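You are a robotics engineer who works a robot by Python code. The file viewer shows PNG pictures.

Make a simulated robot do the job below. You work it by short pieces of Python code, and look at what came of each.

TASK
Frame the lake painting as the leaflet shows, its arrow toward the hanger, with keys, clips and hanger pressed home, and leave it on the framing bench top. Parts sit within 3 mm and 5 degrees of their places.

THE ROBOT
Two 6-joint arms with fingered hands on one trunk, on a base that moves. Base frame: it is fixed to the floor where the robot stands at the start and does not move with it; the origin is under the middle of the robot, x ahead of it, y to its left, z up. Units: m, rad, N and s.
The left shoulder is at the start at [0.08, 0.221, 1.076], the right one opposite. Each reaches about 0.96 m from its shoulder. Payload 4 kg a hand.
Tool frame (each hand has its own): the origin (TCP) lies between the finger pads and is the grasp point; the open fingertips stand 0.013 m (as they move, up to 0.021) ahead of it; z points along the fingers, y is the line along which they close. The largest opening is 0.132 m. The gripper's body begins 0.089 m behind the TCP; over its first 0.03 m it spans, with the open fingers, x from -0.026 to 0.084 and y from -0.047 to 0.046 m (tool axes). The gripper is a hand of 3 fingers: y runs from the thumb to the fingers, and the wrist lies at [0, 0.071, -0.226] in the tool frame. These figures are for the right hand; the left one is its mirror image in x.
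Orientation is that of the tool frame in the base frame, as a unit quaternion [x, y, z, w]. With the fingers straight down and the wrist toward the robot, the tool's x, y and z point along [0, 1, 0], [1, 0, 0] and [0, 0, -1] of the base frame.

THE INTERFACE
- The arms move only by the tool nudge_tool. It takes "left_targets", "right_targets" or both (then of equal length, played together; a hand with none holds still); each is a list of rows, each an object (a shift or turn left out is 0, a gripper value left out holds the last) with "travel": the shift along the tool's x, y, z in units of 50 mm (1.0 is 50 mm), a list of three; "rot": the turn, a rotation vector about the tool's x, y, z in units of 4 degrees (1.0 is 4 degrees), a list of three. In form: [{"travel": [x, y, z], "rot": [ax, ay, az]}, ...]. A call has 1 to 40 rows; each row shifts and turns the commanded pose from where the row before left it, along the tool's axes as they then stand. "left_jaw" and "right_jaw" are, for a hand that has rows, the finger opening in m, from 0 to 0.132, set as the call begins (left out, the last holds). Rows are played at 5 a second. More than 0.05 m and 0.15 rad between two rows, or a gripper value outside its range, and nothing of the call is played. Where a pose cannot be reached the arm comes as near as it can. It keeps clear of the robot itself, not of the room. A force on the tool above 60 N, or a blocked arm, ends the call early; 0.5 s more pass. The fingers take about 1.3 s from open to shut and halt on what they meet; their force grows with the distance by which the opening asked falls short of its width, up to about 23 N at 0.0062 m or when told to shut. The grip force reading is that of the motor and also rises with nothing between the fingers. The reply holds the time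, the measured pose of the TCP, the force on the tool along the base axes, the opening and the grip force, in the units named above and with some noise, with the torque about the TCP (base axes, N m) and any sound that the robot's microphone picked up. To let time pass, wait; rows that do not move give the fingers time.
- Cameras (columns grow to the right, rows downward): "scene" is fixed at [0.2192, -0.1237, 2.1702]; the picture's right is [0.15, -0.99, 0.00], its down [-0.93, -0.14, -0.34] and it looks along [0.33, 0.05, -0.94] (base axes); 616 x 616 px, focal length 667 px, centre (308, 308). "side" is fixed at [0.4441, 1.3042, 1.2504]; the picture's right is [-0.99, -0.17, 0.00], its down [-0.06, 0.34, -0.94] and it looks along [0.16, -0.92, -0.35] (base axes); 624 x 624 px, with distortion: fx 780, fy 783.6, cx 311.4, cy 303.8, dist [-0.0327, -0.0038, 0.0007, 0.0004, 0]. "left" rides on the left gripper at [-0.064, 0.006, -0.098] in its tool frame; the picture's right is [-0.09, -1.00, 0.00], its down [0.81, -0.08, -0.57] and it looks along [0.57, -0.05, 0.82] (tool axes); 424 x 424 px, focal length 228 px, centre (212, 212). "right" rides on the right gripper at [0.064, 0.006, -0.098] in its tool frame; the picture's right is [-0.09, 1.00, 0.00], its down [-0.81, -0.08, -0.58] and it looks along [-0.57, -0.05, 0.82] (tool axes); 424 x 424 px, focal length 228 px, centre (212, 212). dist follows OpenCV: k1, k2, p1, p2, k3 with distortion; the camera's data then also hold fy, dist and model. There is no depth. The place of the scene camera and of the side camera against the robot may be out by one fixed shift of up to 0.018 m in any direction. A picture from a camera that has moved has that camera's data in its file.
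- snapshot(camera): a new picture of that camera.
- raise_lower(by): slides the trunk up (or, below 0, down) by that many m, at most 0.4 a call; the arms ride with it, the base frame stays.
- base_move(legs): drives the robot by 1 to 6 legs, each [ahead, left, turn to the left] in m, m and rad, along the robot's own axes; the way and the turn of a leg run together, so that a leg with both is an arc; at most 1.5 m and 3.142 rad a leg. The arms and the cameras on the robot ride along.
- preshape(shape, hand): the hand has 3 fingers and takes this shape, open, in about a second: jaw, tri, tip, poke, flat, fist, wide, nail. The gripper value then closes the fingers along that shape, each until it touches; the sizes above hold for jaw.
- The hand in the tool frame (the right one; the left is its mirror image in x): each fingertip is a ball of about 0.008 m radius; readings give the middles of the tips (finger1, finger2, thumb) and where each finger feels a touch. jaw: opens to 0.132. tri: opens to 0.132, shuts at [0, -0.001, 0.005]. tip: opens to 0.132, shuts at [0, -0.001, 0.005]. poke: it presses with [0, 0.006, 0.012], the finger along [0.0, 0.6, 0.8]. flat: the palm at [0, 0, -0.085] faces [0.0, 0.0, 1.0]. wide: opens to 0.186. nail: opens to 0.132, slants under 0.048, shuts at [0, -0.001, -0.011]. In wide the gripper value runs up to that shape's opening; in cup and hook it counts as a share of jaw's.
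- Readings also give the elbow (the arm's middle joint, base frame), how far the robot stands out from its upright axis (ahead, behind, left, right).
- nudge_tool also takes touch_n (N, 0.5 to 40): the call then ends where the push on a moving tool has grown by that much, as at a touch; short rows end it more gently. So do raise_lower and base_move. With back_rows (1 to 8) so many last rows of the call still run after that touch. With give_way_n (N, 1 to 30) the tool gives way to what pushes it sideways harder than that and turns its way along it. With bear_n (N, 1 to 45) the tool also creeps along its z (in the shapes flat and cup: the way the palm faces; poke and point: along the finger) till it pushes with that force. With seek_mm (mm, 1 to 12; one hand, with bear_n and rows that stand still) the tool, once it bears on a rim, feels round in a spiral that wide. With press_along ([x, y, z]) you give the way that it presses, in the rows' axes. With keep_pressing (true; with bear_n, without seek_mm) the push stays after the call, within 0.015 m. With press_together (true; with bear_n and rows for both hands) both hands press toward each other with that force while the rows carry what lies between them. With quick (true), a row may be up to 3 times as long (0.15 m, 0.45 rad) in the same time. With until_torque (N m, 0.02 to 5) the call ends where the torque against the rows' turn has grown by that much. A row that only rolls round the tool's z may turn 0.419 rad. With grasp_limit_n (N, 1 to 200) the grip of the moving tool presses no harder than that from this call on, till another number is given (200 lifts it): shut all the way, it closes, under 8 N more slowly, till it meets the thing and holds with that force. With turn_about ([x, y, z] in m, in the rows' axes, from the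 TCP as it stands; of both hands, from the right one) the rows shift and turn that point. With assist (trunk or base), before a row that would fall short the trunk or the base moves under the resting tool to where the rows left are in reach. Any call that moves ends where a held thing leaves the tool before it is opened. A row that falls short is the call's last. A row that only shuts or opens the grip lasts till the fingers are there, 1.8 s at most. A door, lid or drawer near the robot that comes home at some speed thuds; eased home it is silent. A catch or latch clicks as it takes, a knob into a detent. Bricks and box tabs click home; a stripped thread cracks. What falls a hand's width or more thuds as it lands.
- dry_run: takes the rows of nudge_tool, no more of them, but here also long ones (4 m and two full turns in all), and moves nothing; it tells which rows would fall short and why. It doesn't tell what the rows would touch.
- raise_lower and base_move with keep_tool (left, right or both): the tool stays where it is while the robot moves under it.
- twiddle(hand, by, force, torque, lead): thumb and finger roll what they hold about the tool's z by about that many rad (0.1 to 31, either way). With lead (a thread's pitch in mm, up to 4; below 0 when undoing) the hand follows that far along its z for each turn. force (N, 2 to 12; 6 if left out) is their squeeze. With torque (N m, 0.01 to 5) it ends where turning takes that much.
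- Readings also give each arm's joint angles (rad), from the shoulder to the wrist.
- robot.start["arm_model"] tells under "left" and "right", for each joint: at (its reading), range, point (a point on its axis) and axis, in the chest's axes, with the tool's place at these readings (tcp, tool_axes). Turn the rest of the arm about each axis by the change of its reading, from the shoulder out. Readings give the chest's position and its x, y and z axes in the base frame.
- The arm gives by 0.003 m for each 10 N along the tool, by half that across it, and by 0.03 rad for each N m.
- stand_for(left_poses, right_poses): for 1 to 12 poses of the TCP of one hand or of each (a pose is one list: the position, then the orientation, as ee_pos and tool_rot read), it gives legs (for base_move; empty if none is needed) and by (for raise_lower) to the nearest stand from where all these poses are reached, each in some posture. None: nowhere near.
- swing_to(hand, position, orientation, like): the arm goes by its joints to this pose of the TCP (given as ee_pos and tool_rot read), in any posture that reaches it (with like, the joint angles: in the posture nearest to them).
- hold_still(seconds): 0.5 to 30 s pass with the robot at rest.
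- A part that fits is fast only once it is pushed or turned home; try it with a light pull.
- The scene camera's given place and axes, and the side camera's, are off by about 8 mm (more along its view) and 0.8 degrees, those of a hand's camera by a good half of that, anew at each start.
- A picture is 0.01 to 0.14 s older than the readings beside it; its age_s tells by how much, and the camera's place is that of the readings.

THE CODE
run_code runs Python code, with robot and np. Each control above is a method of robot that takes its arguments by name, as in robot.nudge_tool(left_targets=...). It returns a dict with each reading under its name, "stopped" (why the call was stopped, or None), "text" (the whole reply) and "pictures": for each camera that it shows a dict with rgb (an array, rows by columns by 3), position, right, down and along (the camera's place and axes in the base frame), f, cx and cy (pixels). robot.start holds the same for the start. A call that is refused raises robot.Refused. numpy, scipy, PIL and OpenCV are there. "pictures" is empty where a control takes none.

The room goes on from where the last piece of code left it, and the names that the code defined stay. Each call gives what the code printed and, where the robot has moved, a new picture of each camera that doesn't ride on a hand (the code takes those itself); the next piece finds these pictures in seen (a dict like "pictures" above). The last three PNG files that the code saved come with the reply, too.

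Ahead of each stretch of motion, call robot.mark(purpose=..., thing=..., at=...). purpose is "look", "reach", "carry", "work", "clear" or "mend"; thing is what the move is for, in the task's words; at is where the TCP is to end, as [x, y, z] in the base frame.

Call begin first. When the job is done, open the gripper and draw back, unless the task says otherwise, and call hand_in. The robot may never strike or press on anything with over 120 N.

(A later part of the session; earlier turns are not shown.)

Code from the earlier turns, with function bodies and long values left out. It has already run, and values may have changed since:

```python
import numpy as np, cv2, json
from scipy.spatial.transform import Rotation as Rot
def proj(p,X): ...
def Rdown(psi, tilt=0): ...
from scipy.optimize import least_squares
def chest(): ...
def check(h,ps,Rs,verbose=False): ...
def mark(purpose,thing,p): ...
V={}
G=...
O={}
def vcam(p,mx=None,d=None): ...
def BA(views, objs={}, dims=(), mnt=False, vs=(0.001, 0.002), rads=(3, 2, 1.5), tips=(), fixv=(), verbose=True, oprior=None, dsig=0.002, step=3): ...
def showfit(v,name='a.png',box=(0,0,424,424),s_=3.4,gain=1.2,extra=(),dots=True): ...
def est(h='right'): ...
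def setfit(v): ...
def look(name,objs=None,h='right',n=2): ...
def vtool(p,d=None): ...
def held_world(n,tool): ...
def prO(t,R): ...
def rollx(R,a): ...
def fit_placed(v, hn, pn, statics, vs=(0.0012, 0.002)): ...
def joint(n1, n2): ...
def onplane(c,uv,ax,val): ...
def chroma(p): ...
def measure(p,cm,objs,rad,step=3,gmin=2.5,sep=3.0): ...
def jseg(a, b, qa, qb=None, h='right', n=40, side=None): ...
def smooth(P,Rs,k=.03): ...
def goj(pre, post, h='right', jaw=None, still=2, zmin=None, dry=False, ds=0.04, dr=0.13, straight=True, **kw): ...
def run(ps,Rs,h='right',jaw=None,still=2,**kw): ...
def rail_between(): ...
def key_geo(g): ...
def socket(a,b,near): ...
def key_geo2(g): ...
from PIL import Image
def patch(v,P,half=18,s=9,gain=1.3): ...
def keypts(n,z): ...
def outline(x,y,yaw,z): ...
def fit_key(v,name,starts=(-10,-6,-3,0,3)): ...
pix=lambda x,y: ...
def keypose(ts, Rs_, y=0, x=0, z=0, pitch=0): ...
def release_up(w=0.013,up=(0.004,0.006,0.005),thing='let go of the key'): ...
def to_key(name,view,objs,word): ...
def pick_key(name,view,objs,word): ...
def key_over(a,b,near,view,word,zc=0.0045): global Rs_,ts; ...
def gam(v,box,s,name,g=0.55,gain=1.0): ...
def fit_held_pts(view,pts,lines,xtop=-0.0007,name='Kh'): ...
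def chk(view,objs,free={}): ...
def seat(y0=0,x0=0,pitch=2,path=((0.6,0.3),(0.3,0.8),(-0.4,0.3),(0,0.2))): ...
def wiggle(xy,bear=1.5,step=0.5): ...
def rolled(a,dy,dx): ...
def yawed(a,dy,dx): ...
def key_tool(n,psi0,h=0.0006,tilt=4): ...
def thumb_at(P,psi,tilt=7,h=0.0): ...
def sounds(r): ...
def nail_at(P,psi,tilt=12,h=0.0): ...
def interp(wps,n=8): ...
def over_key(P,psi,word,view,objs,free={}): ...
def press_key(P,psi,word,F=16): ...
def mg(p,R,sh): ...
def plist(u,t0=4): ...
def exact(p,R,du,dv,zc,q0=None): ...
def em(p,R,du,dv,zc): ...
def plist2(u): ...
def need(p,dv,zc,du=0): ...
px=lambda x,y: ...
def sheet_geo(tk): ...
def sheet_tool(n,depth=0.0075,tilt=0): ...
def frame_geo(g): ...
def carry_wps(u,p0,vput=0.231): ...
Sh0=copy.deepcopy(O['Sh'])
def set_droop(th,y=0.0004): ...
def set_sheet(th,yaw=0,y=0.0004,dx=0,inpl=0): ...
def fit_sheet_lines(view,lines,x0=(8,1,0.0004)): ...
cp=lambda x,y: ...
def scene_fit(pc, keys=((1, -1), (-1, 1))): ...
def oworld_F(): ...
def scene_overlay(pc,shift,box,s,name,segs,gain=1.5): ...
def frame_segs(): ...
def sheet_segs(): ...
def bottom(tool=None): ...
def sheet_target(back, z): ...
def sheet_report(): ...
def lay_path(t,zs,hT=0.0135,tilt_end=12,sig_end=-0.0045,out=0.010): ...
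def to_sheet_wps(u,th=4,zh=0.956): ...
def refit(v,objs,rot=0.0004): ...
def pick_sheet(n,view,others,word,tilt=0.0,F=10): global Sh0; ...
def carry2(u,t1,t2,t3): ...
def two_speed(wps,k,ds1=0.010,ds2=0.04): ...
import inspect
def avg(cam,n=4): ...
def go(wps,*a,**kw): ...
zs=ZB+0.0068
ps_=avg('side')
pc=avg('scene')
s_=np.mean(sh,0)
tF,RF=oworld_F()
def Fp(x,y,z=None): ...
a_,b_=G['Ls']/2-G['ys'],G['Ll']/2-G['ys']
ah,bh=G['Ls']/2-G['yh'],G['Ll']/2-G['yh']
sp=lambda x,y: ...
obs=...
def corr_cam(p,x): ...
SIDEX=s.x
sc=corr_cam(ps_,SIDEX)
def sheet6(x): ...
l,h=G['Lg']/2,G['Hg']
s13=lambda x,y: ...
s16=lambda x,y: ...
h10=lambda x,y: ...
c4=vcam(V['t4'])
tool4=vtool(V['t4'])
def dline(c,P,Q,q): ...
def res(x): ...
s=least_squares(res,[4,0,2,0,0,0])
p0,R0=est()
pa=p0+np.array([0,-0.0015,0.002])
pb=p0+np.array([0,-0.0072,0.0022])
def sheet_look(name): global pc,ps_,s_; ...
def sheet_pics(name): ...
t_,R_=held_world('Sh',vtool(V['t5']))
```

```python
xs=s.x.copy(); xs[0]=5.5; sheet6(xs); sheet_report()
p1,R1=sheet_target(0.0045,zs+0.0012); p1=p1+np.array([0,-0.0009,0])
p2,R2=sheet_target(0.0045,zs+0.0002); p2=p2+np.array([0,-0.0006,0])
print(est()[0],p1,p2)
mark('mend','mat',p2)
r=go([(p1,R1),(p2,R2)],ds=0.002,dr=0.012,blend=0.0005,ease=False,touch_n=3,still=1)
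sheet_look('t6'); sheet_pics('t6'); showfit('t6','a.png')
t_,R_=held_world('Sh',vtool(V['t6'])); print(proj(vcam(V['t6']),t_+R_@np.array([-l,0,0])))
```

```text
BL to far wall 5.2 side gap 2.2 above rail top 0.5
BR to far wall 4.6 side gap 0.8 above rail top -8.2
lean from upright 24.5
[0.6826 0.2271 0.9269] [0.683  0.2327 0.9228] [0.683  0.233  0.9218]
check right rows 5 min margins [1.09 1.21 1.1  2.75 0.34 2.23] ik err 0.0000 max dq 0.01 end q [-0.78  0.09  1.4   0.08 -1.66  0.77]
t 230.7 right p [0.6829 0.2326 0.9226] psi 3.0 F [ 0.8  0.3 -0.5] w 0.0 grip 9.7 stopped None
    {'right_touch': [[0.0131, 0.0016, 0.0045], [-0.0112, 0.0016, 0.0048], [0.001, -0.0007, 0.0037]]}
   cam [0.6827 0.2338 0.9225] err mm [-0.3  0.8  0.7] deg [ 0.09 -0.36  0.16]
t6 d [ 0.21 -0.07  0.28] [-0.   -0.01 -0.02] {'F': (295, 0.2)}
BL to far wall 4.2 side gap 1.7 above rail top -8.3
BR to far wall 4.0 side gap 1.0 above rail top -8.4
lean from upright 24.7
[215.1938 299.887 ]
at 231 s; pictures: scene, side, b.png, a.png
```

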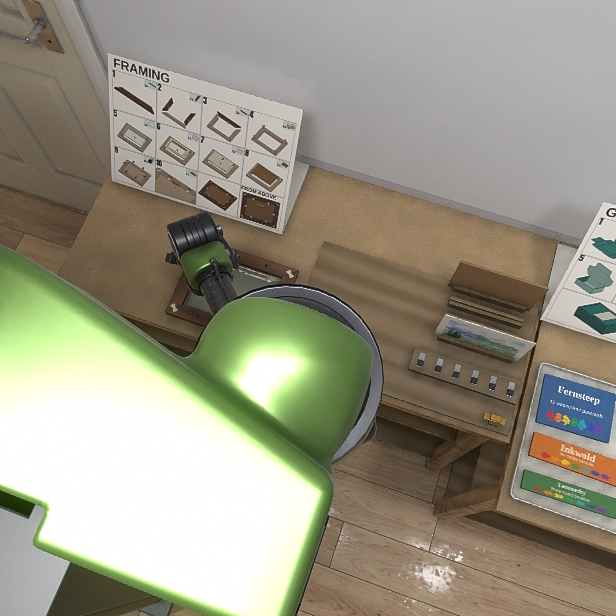

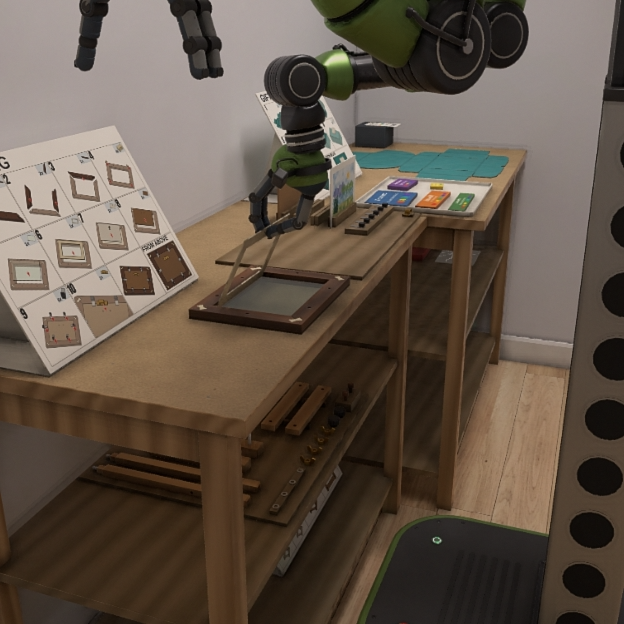

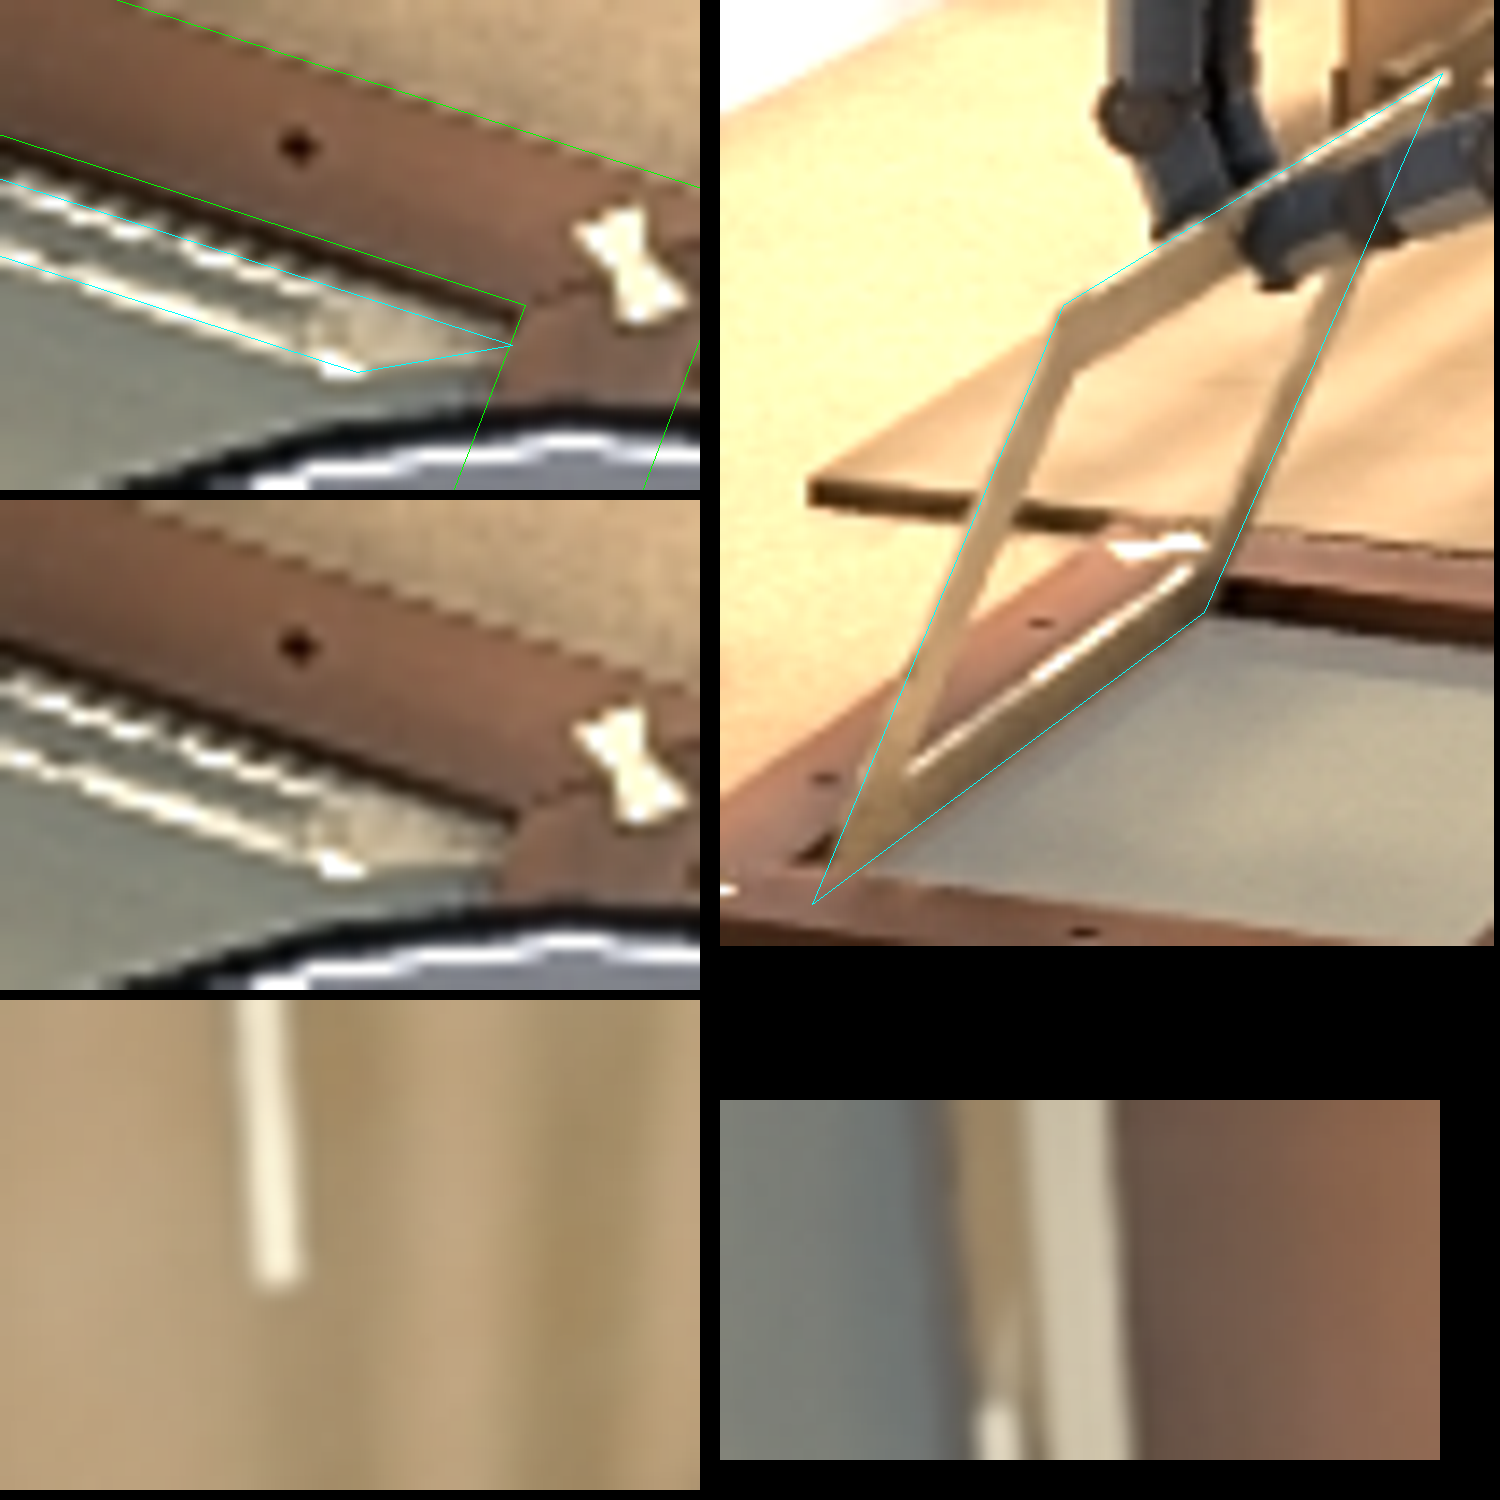

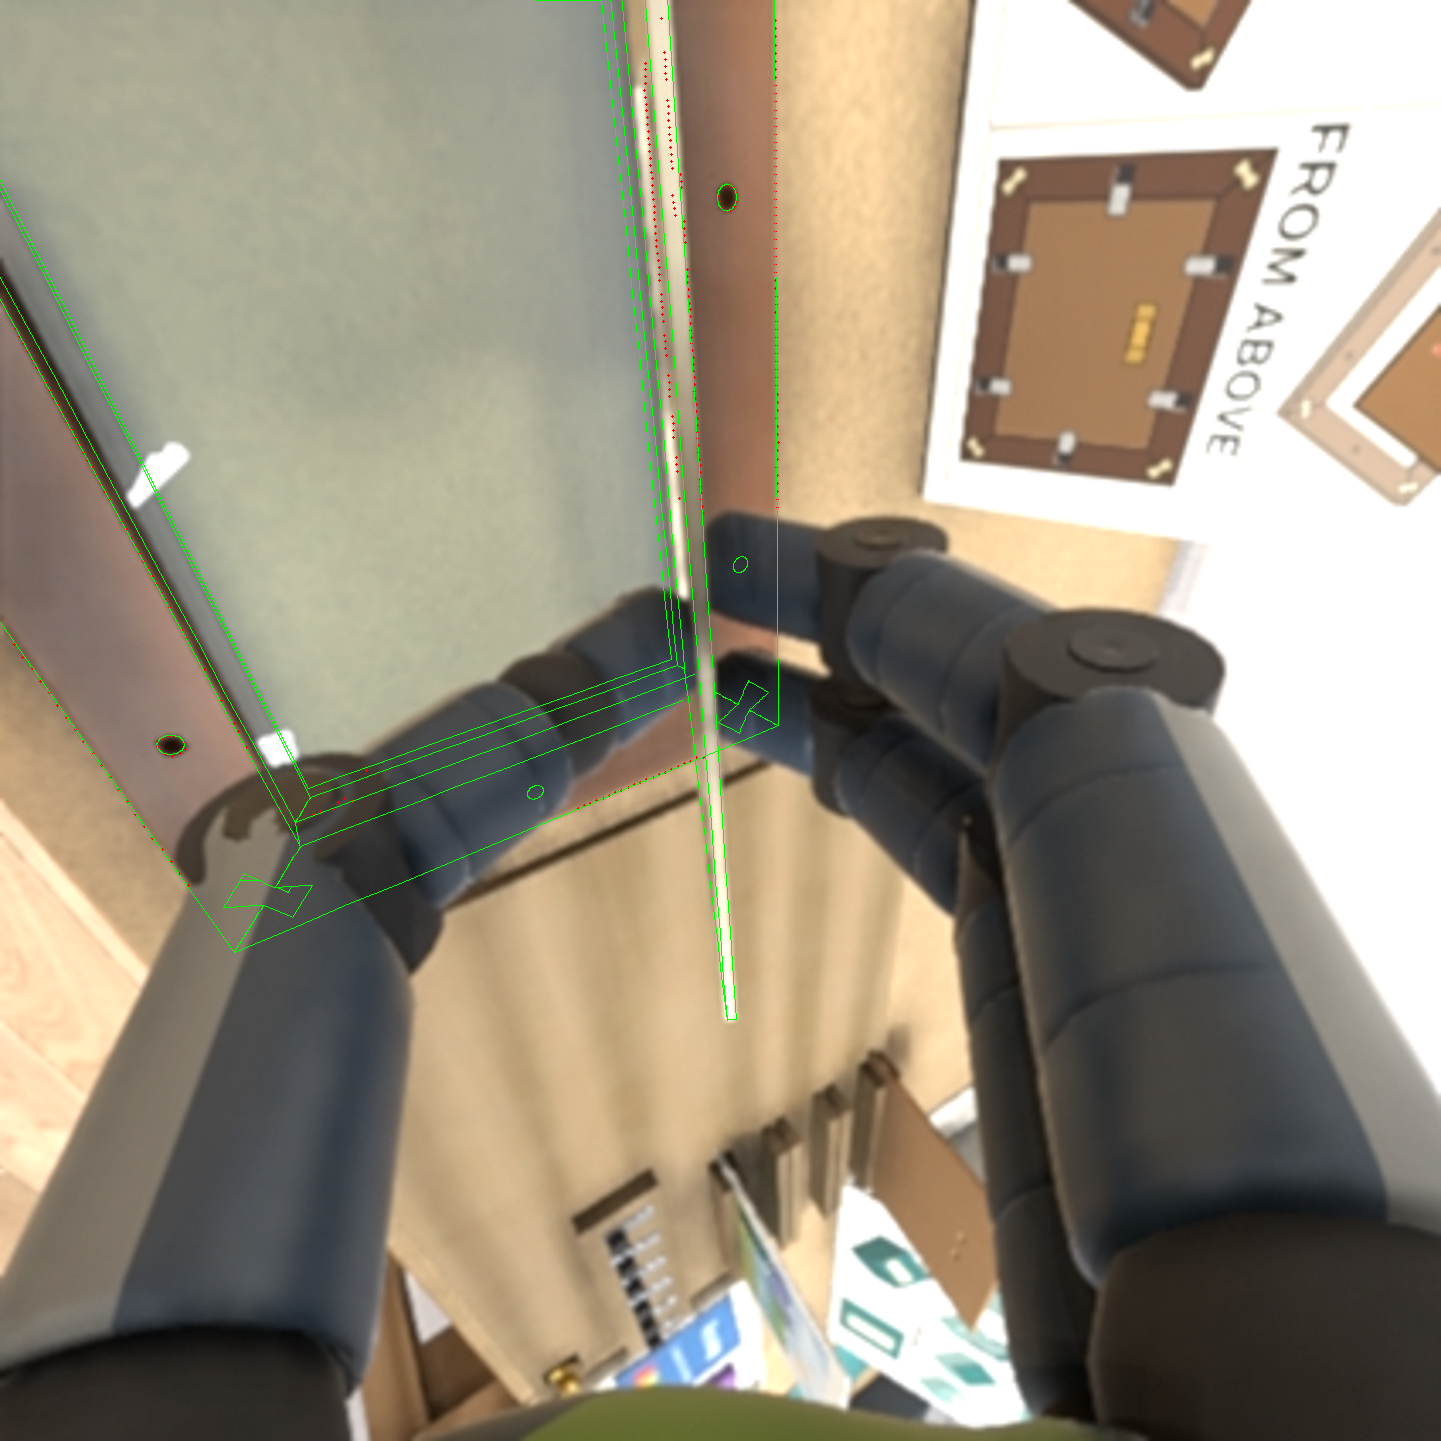

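```python
p0,R0=est()
mark('carry','mat',p0+np.array([0.003,0,-0.0008]))
r=go([(p0+np.array([0.003,0,-0.0008]),R0)],ds=0.002,ease=False)
wps,last=lay_path(0.002,zs)
print([np.round(w[0],4) for w in wps[::3]],last[0])
mark('carry','mat',wps[-1][0])
r=go(wps,jaw=0.05,ds=0.012,blend=0.004,still=1)
look('t7',['F'],n=3); refit('t7',['F']); showfit('t7','a.png')
ps_=avg('side'); scene_overlay(ps_,np.zeros(2),np.array([180,215,360,340]),8,'c.png',[],gain=2.0)
```

```text
check right rows 2 min margins [1.09 1.24 1.16 2.78 0.34 2.23] ik err 0.0000 max dq 0.01 end q [-0.78  0.1   1.39  0.08 -1.66  0.76]
t 231.4 right p [0.6876 0.235  0.9218] psi 3.0 F [-0.7  0.5  0.2] w 0.0 grip 9.9 stopped None
    {'right_touch': [[0.0122, 0.0025, 0.0044], [-0.0113, 0.001, 0.0056], [0.0004, -0.0005, 0.0037]]}
   cam [0.6859 0.2339 0.9216] err mm [-0.2  0.8  0. ] deg [ 0.   -0.18 -0.04]
start slope 53.6 sigma 5.9 end slope 12.9 tilt0 30.2
[array([0.6796, 0.2318, 0.9173]), array([0.663 , 0.2321, 0.8988]), array([0.6507, 0.2323, 0.8751]), array([0.6423, 0.2324, 0.849 ])] [0.6305 0.2325 0.8399]
check right rows 10 min margins [1.09 1.21 0.98 2.55 0.35 2.23] ik err 0.0000 max dq 0.08 end q [-0.71  0.21  1.01  0.31 -1.61  0.66]
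t 233.7 right p [0.6413 0.2329 0.8403] psi -0.5 F [-0.4 -0.9 -0.3] w 0.0497 grip 0.1 stopped None
   cam [0.6395 0.2331 0.8399] err mm [-1.   0.6  0. ] deg [-0.04 -0.01 -0.09]
t7 d [-0.75 -1.11 -0.29] [-0.03 -0.01 -0.05] {'F': (646, 0.36)}
at 234 s; pictures: scene, side, a.png, c.png
```

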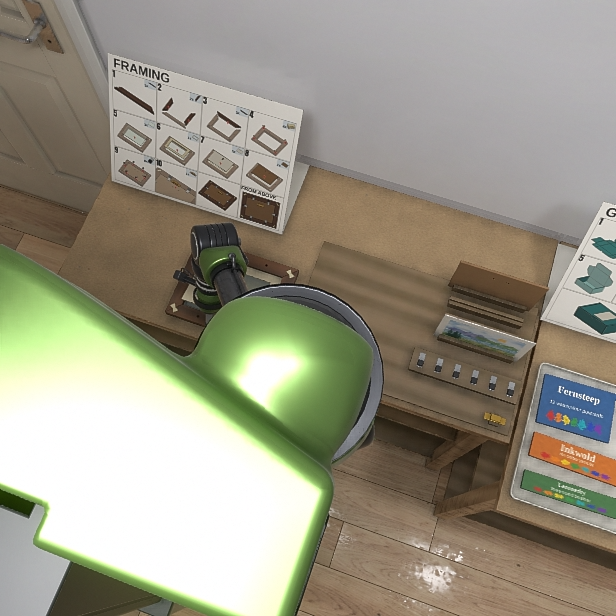

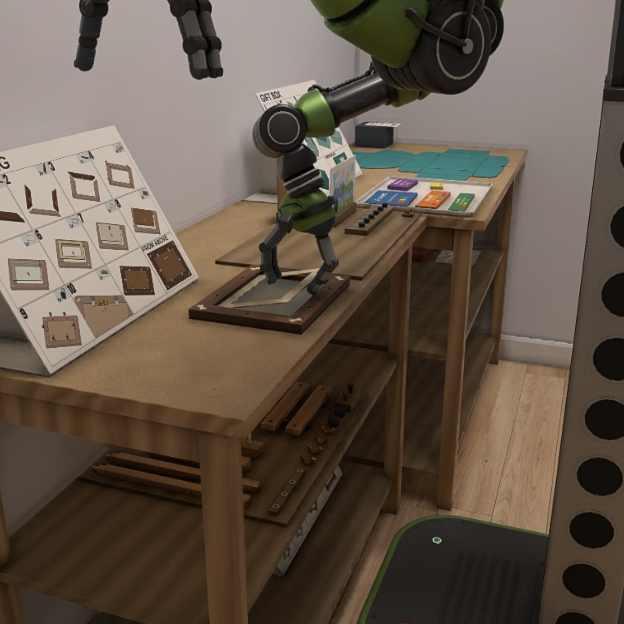

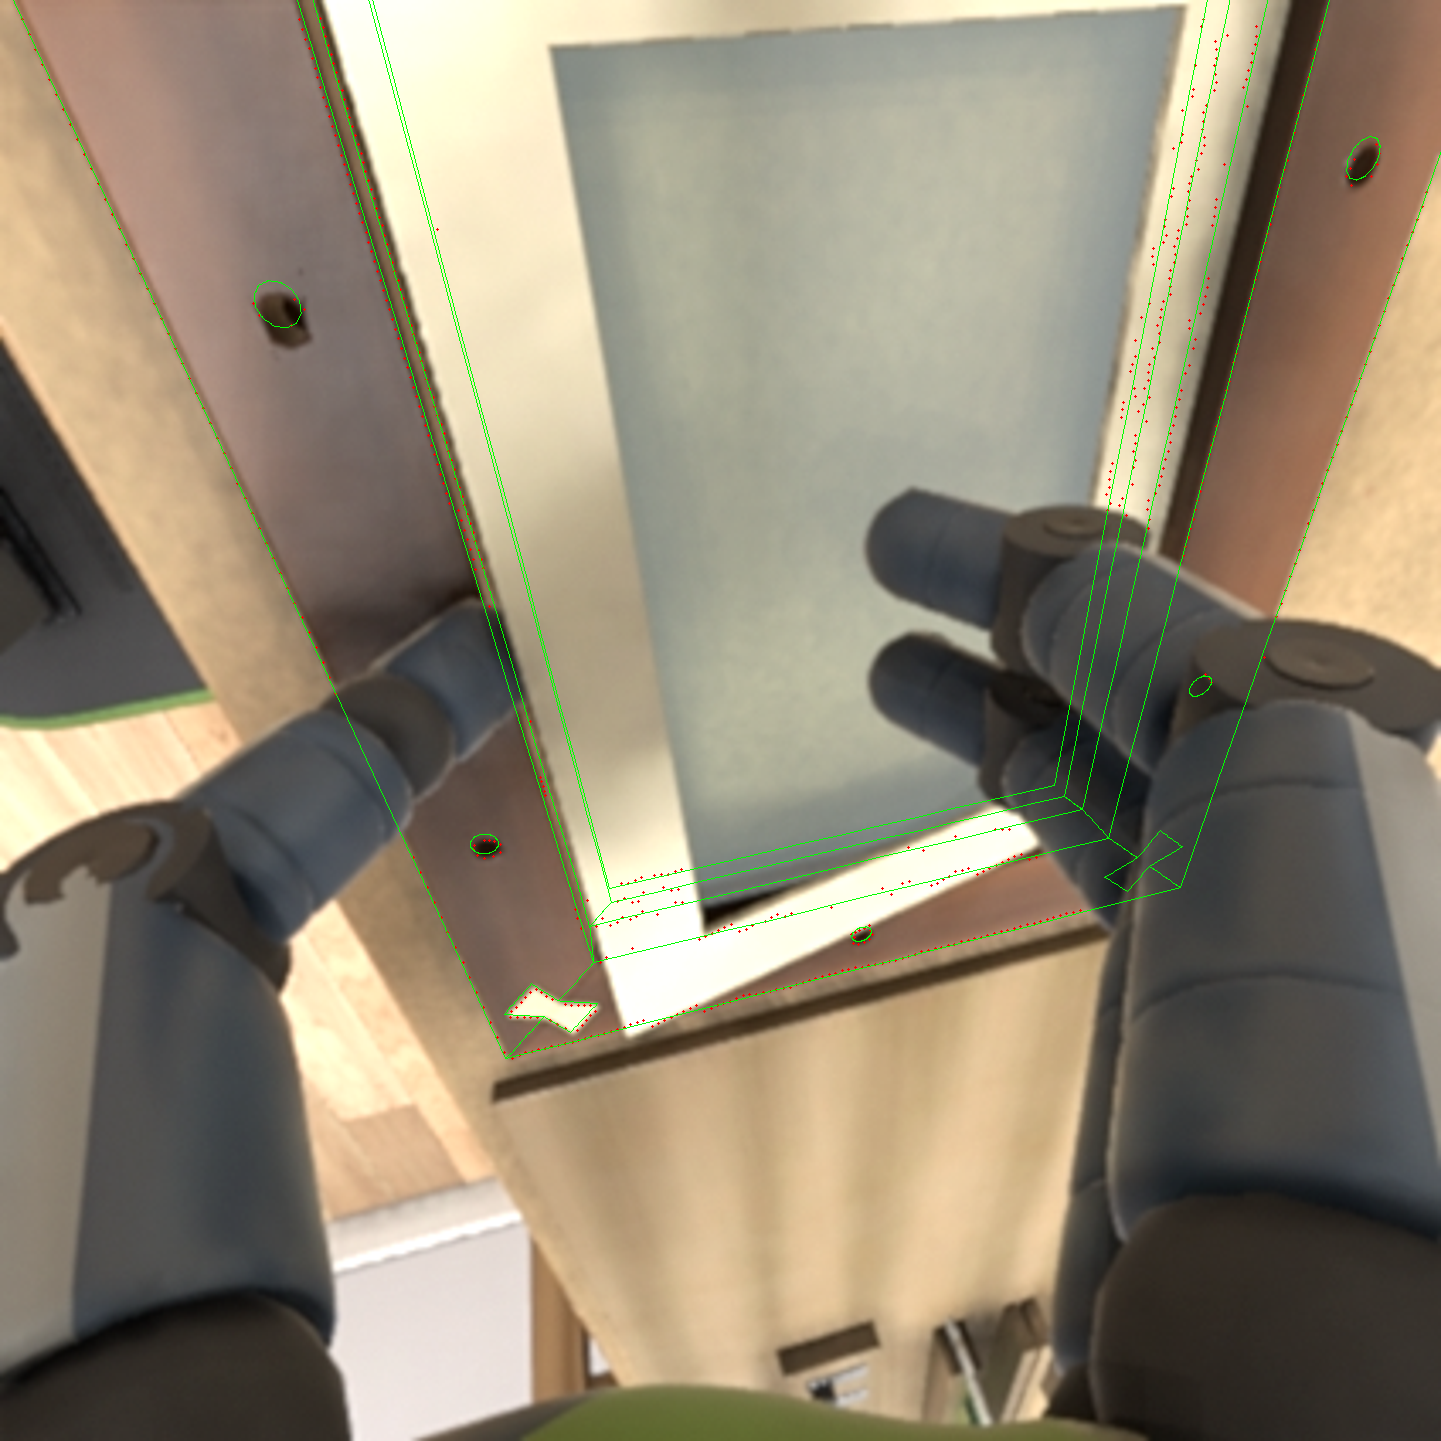

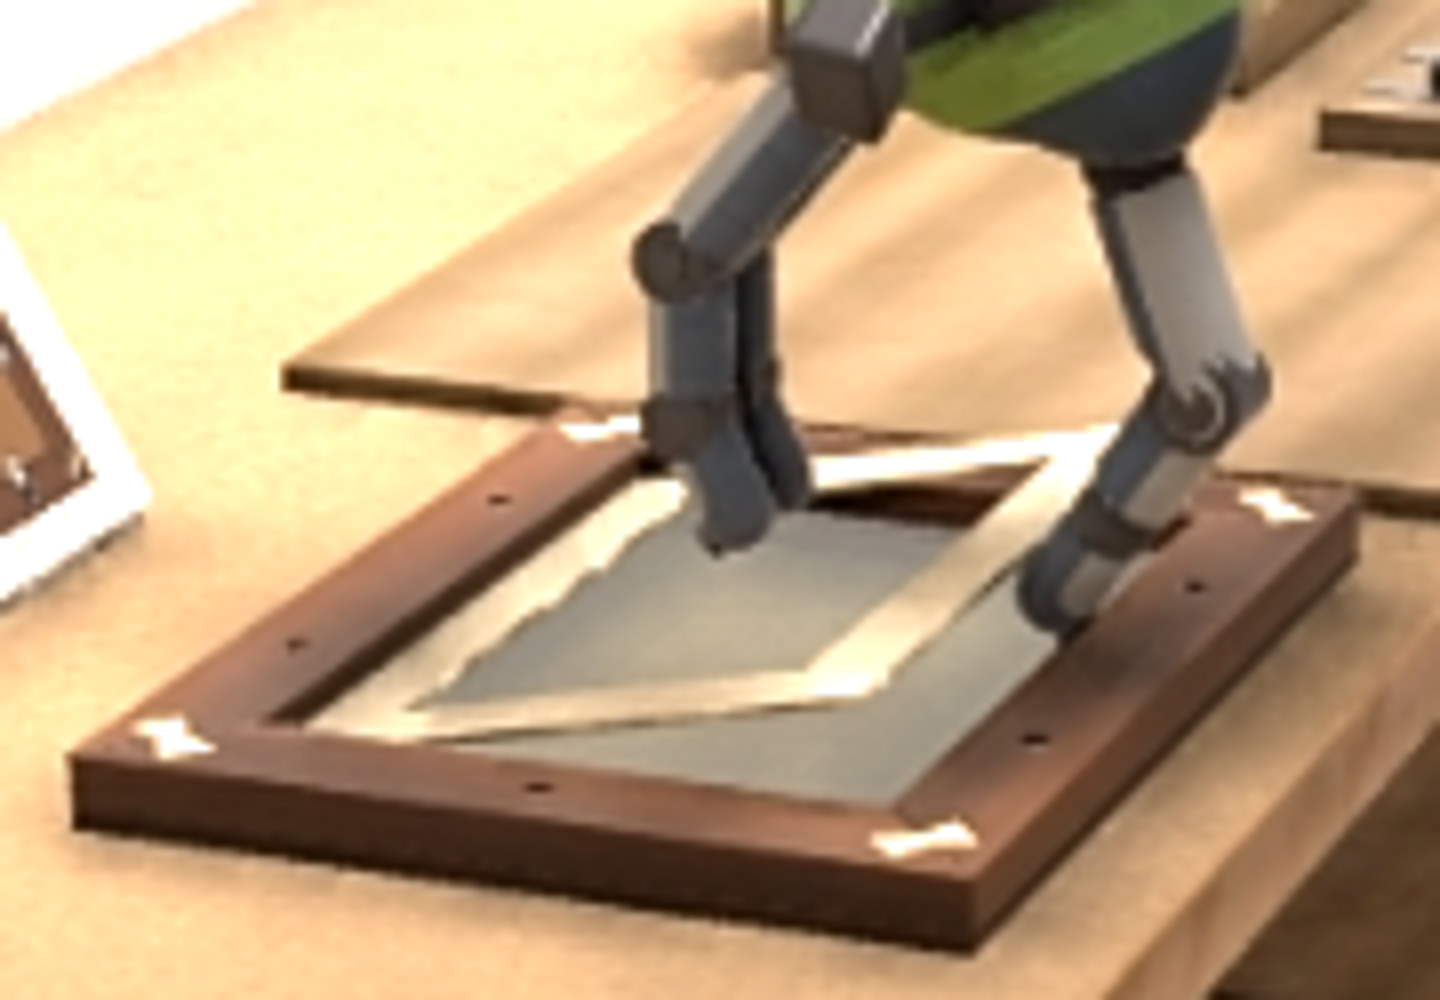

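```python
p0,R0=est()
pr=p0+np.array([-0.011,0,0])
mark('clear','mat',pr)
r=go([(pr,R0)],n=4,ease=False,still=1)
look('t8',['F'],n=3); refit('t8',['F']); showfit('t8','a.png')
ps_=avg('side'); scene_overlay(ps_,np.zeros(2),np.array([180,215,360,340]),8,'c.png',[],gain=2.0)
prO(['pt','bk']) if False else print(O['pt'],O['bk'])
```

```text
check right rows 4 min margins [1.14 1.33 0.98 2.54 0.39 2.32] ik err 0.0000 max dq 0.01 end q [-0.73  0.18  1.06  0.32 -1.61  0.68]
t 235.1 right p [0.6309 0.2319 0.8404] psi -0.5 F [-0.4  0.6  0.4] w 0.0497 grip 0.1 stopped None
   cam [0.6293 0.2333 0.8392] err mm [ 0.8  1.7 -0.4] deg [0.01 0.01 0.05]
t8 d [ 0.03 -0.07  0.06] [-0.04 -0.   -0.04] {'F': (613, 0.3)}
{'t': 'Pp', 'x': array([ 0.7262, -0.2955,  0.937 ,  0.    ,  0.    ,  0.    ]), 'z': None, 'held': False, 'R0': array([[ 0.,  1.,  0.],
       [ 1.,  0.,  0.],
       [ 0.,  0., -1.]])} {'t': 'Pb', 'x': array([ 0.8466, -0.2955,  0.937 ,  0.    ,  0.    ,  0.    ]), 'z': None, 'held': False, 'R0': array([[ 0.,  1.,  0.],
       [ 1.,  0.,  0.],
       [ 0.,  0., -1.]])}
at 235 s; pictures: scene, side, a.png, c.png
```

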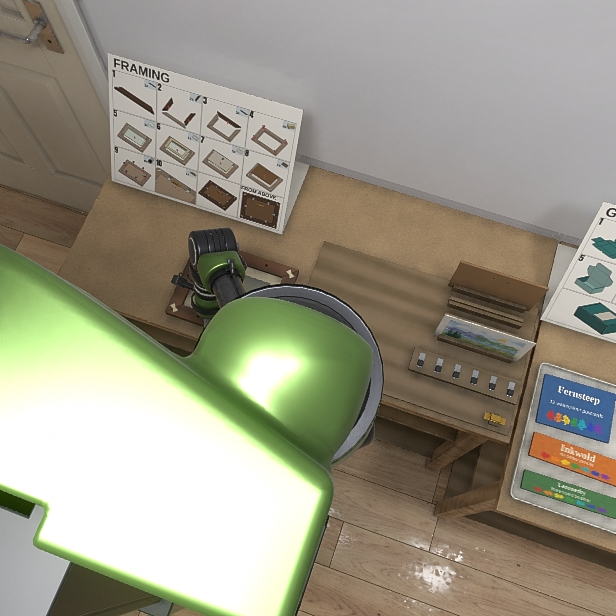

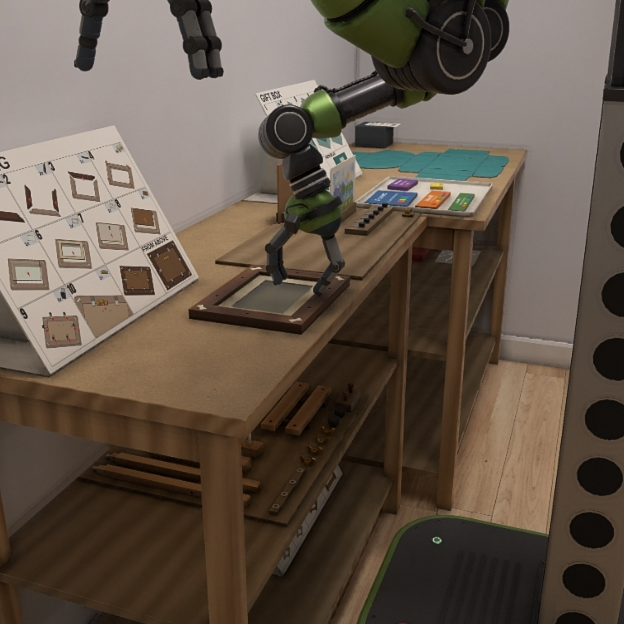

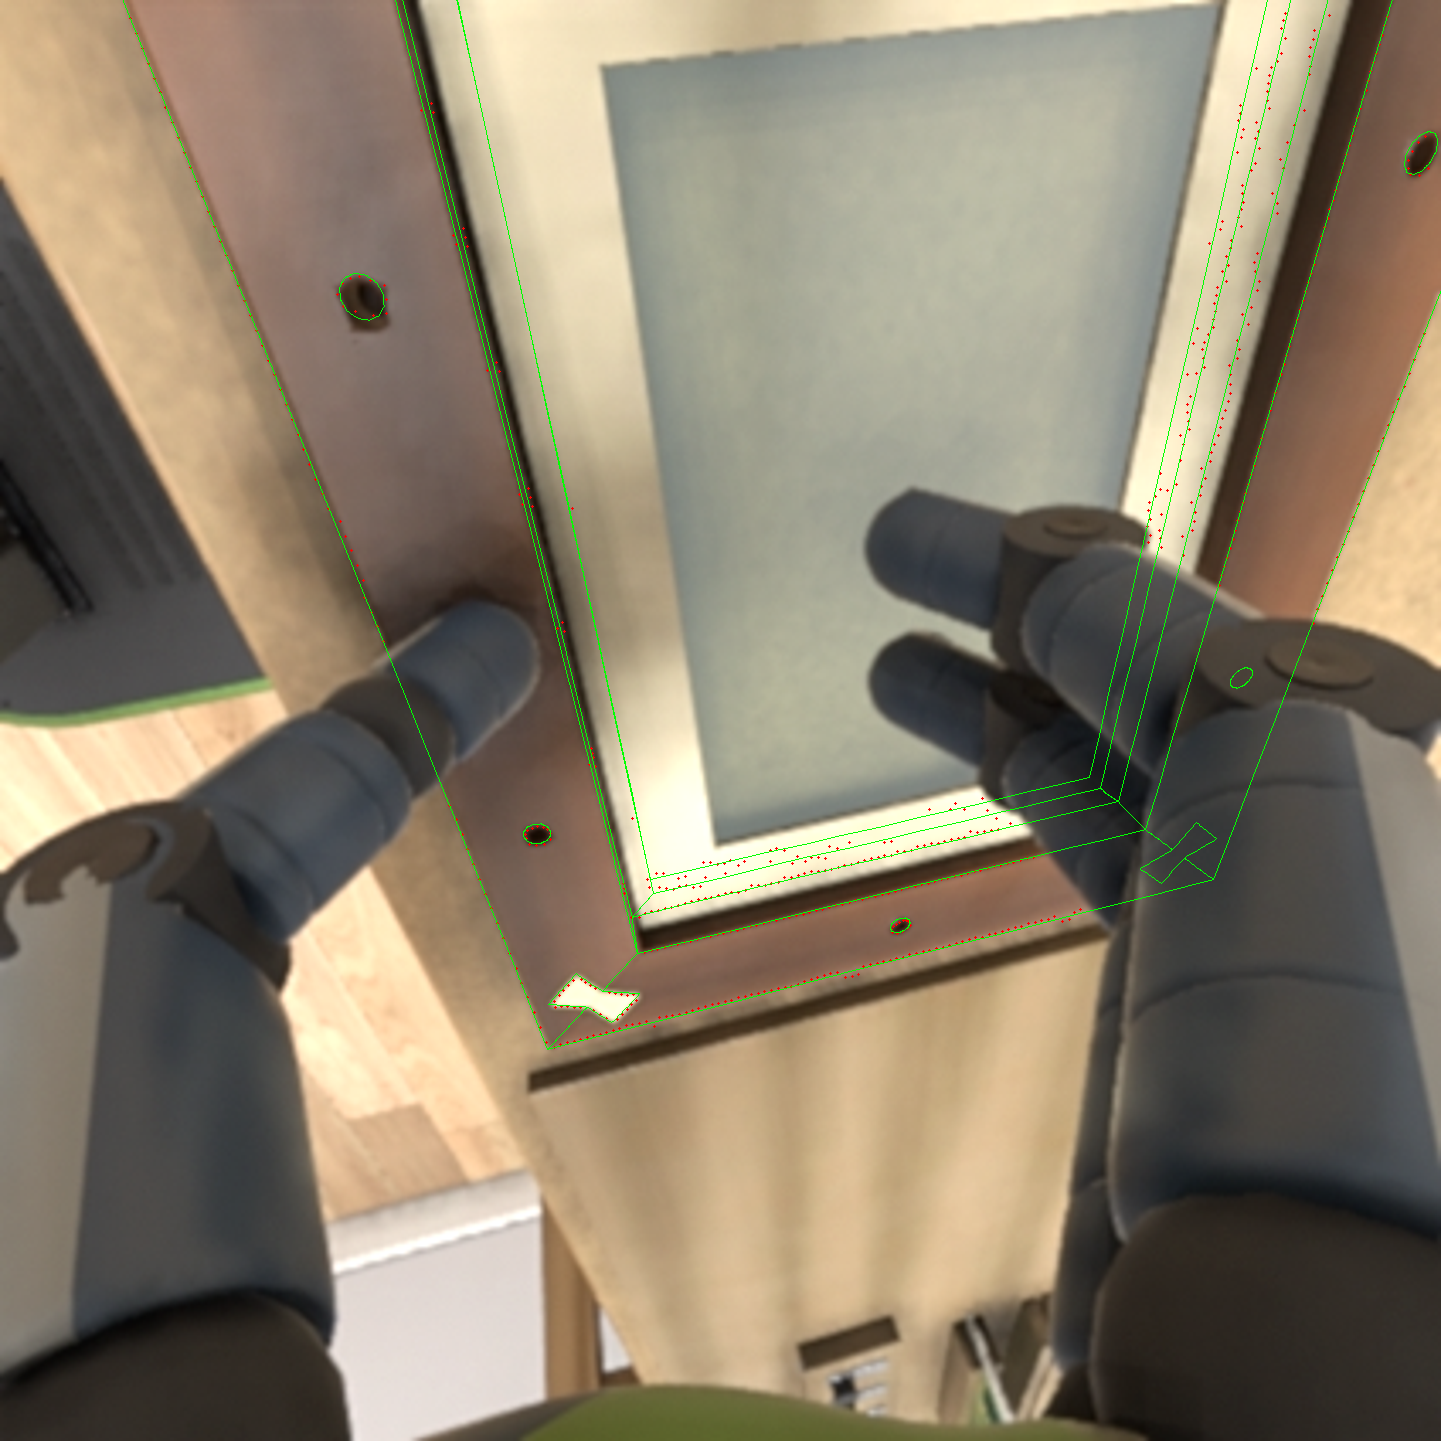

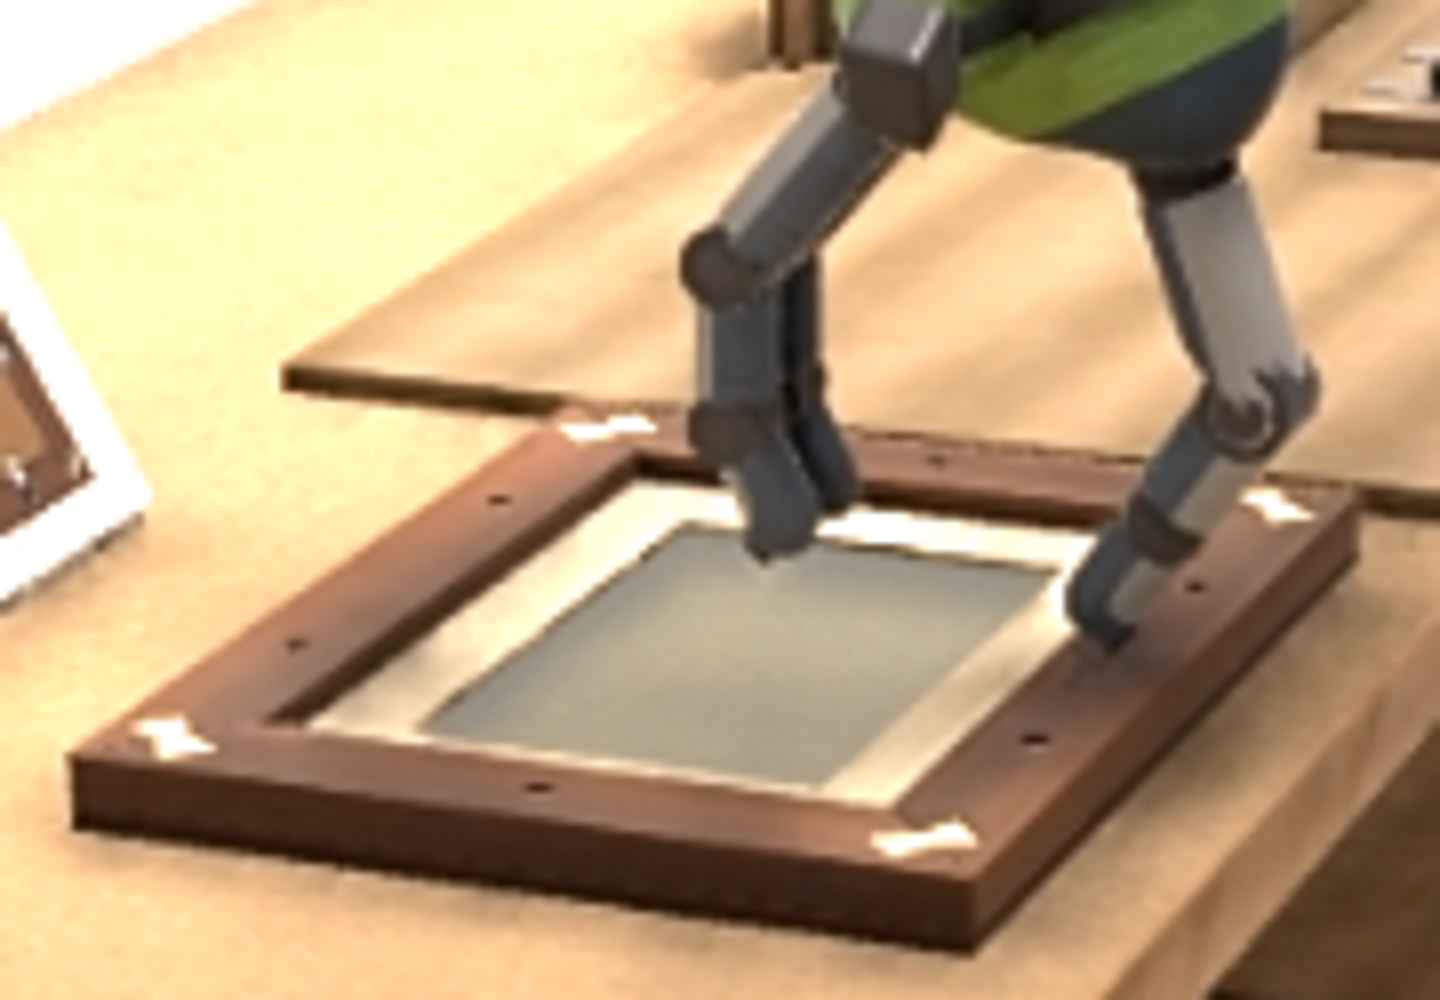

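```python
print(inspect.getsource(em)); print(chest())
u=0.7262
for z in (0.934,0.950,0.956,0.9635):
    print(z,[(t,np.round(em(np.array([u,-0.2955,z]),Rdown(0,t),0,0,chest()[2] if np.ndim(chest())==1 else 1.584),3)) for t in (0,2,4,6,8,10,12)])
```

```text
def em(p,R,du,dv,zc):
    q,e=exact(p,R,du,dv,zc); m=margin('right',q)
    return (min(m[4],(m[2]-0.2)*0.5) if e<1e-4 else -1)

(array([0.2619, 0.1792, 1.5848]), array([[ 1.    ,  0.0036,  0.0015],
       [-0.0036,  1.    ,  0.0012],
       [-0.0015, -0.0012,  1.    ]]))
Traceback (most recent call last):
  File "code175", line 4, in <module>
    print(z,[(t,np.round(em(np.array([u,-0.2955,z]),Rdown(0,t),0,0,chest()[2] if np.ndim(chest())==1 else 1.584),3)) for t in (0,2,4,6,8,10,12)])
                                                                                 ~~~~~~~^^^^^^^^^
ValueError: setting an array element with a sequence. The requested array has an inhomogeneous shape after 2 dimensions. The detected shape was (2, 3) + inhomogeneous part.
at 235 s; pictures: none, as the robot has not moved
```

```python
zc=chest()[0][2]
for z in (0.934,0.950,0.956,0.9635):
    print(z,[(t,float(np.round(em(np.array([u,-0.2955,z]),Rdown(0,t),0,0,zc),3))) for t in (0,2,4,6,8,10,12,14)])
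wps=to_sheet_wps(u,th=9)
print(check('right',*interp([est()]+wps,6)))
for P,t in [((u-0.004,-0.25,0.966),16),((u-0.004,-0.25,0.966),20),((u-0.008,-0.19,0.966),22),((u-0.008,-0.19,0.966),25),((u-0.012,-0.09,0.964),26)]: print(P,t,em(np.array(P),Rdown(0,t),0,0,zc))
```

```text
0.934 [(0, 0.021), (2, 0.031), (4, 0.043), (6, 0.057), (8, 0.073), (10, 0.091), (12, 0.11), (14, 0.131)]
0.95 [(0, -0.033), (2, -0.022), (4, -0.009), (6, 0.007), (8, 0.023), (10, 0.042), (12, 0.061), (14, 0.082)]
0.956 [(0, -0.053), (2, -0.041), (4, -0.027), (6, -0.012), (8, 0.005), (10, 0.023), (12, 0.043), (14, 0.064)]
0.9635 [(0, -0.077), (2, -0.064), (4, -0.05), (6, -0.035), (8, -0.017), (10, 0.001), (12, 0.021), (14, 0.042)]
check right rows 29 min margins [1.16 1.02 0.81 2.56 0.01 2.33] ik err 0.0000 max dq 0.14 end q [ 0.54  0.31  1.22 -0.29 -1.99 -0.6 ]
(np.float64(0.014129125826872313), np.float64(2.3229941225061125e-06))
(0.7222, -0.25, 0.966) 16 0.015029932488213493
(0.7222, -0.25, 0.966) 20 0.06840001797208428
(0.7182, -0.19, 0.966) 22 0.06398633941511456
(0.7182, -0.19, 0.966) 25 0.1134814907988162
(0.7142, -0.09, 0.964) 26 0.11461164078176744
at 235 s; pictures: none, as the robot has not moved
```

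```python
wps=to_sheet_wps(u,th=9.5,zh=0.9555)
mark('reach','lake painting',wps[-1][0])
r=go(wps,jaw=0.016,ds=0.045,dr=0.09,still=2)
look('p0',['pt','bk'],n=4); refit('p0',['pt','bk']); showfit('p0','a.png')
print(est())
```

```text
check right rows 15 min margins [1.14 1.02 0.82 2.54 0.02 2.32] ik err 0.0000 max dq 0.17 end q [ 0.54  0.31  1.23 -0.29 -1.99 -0.6 ]
t 239.0 right p [ 0.7279 -0.2958  0.9554] psi 0.2 F [ 0.1 -0.1 -0. ] w 0.0152 grip 0.1 stopped None
   cam [ 0.7271 -0.2958  0.9549] err mm [ 0.9 -0.3 -0.6] deg [-0.05  0.17  0.25]
p0 d [ 0.14 -0.59 -0.85] [ 0.   -0.02 -0.02] {'pt': (270, 0.27), 'bk': (106, 0.22)}
(array([ 0.7268, -0.2962,  0.9545]), array([[-0.0013,  0.9864,  0.1642],
       [ 1.    ,  0.0014, -0.0001],
       [-0.0003,  0.1642, -0.9864]]))
at 239 s; pictures: scene, side, a.png
```

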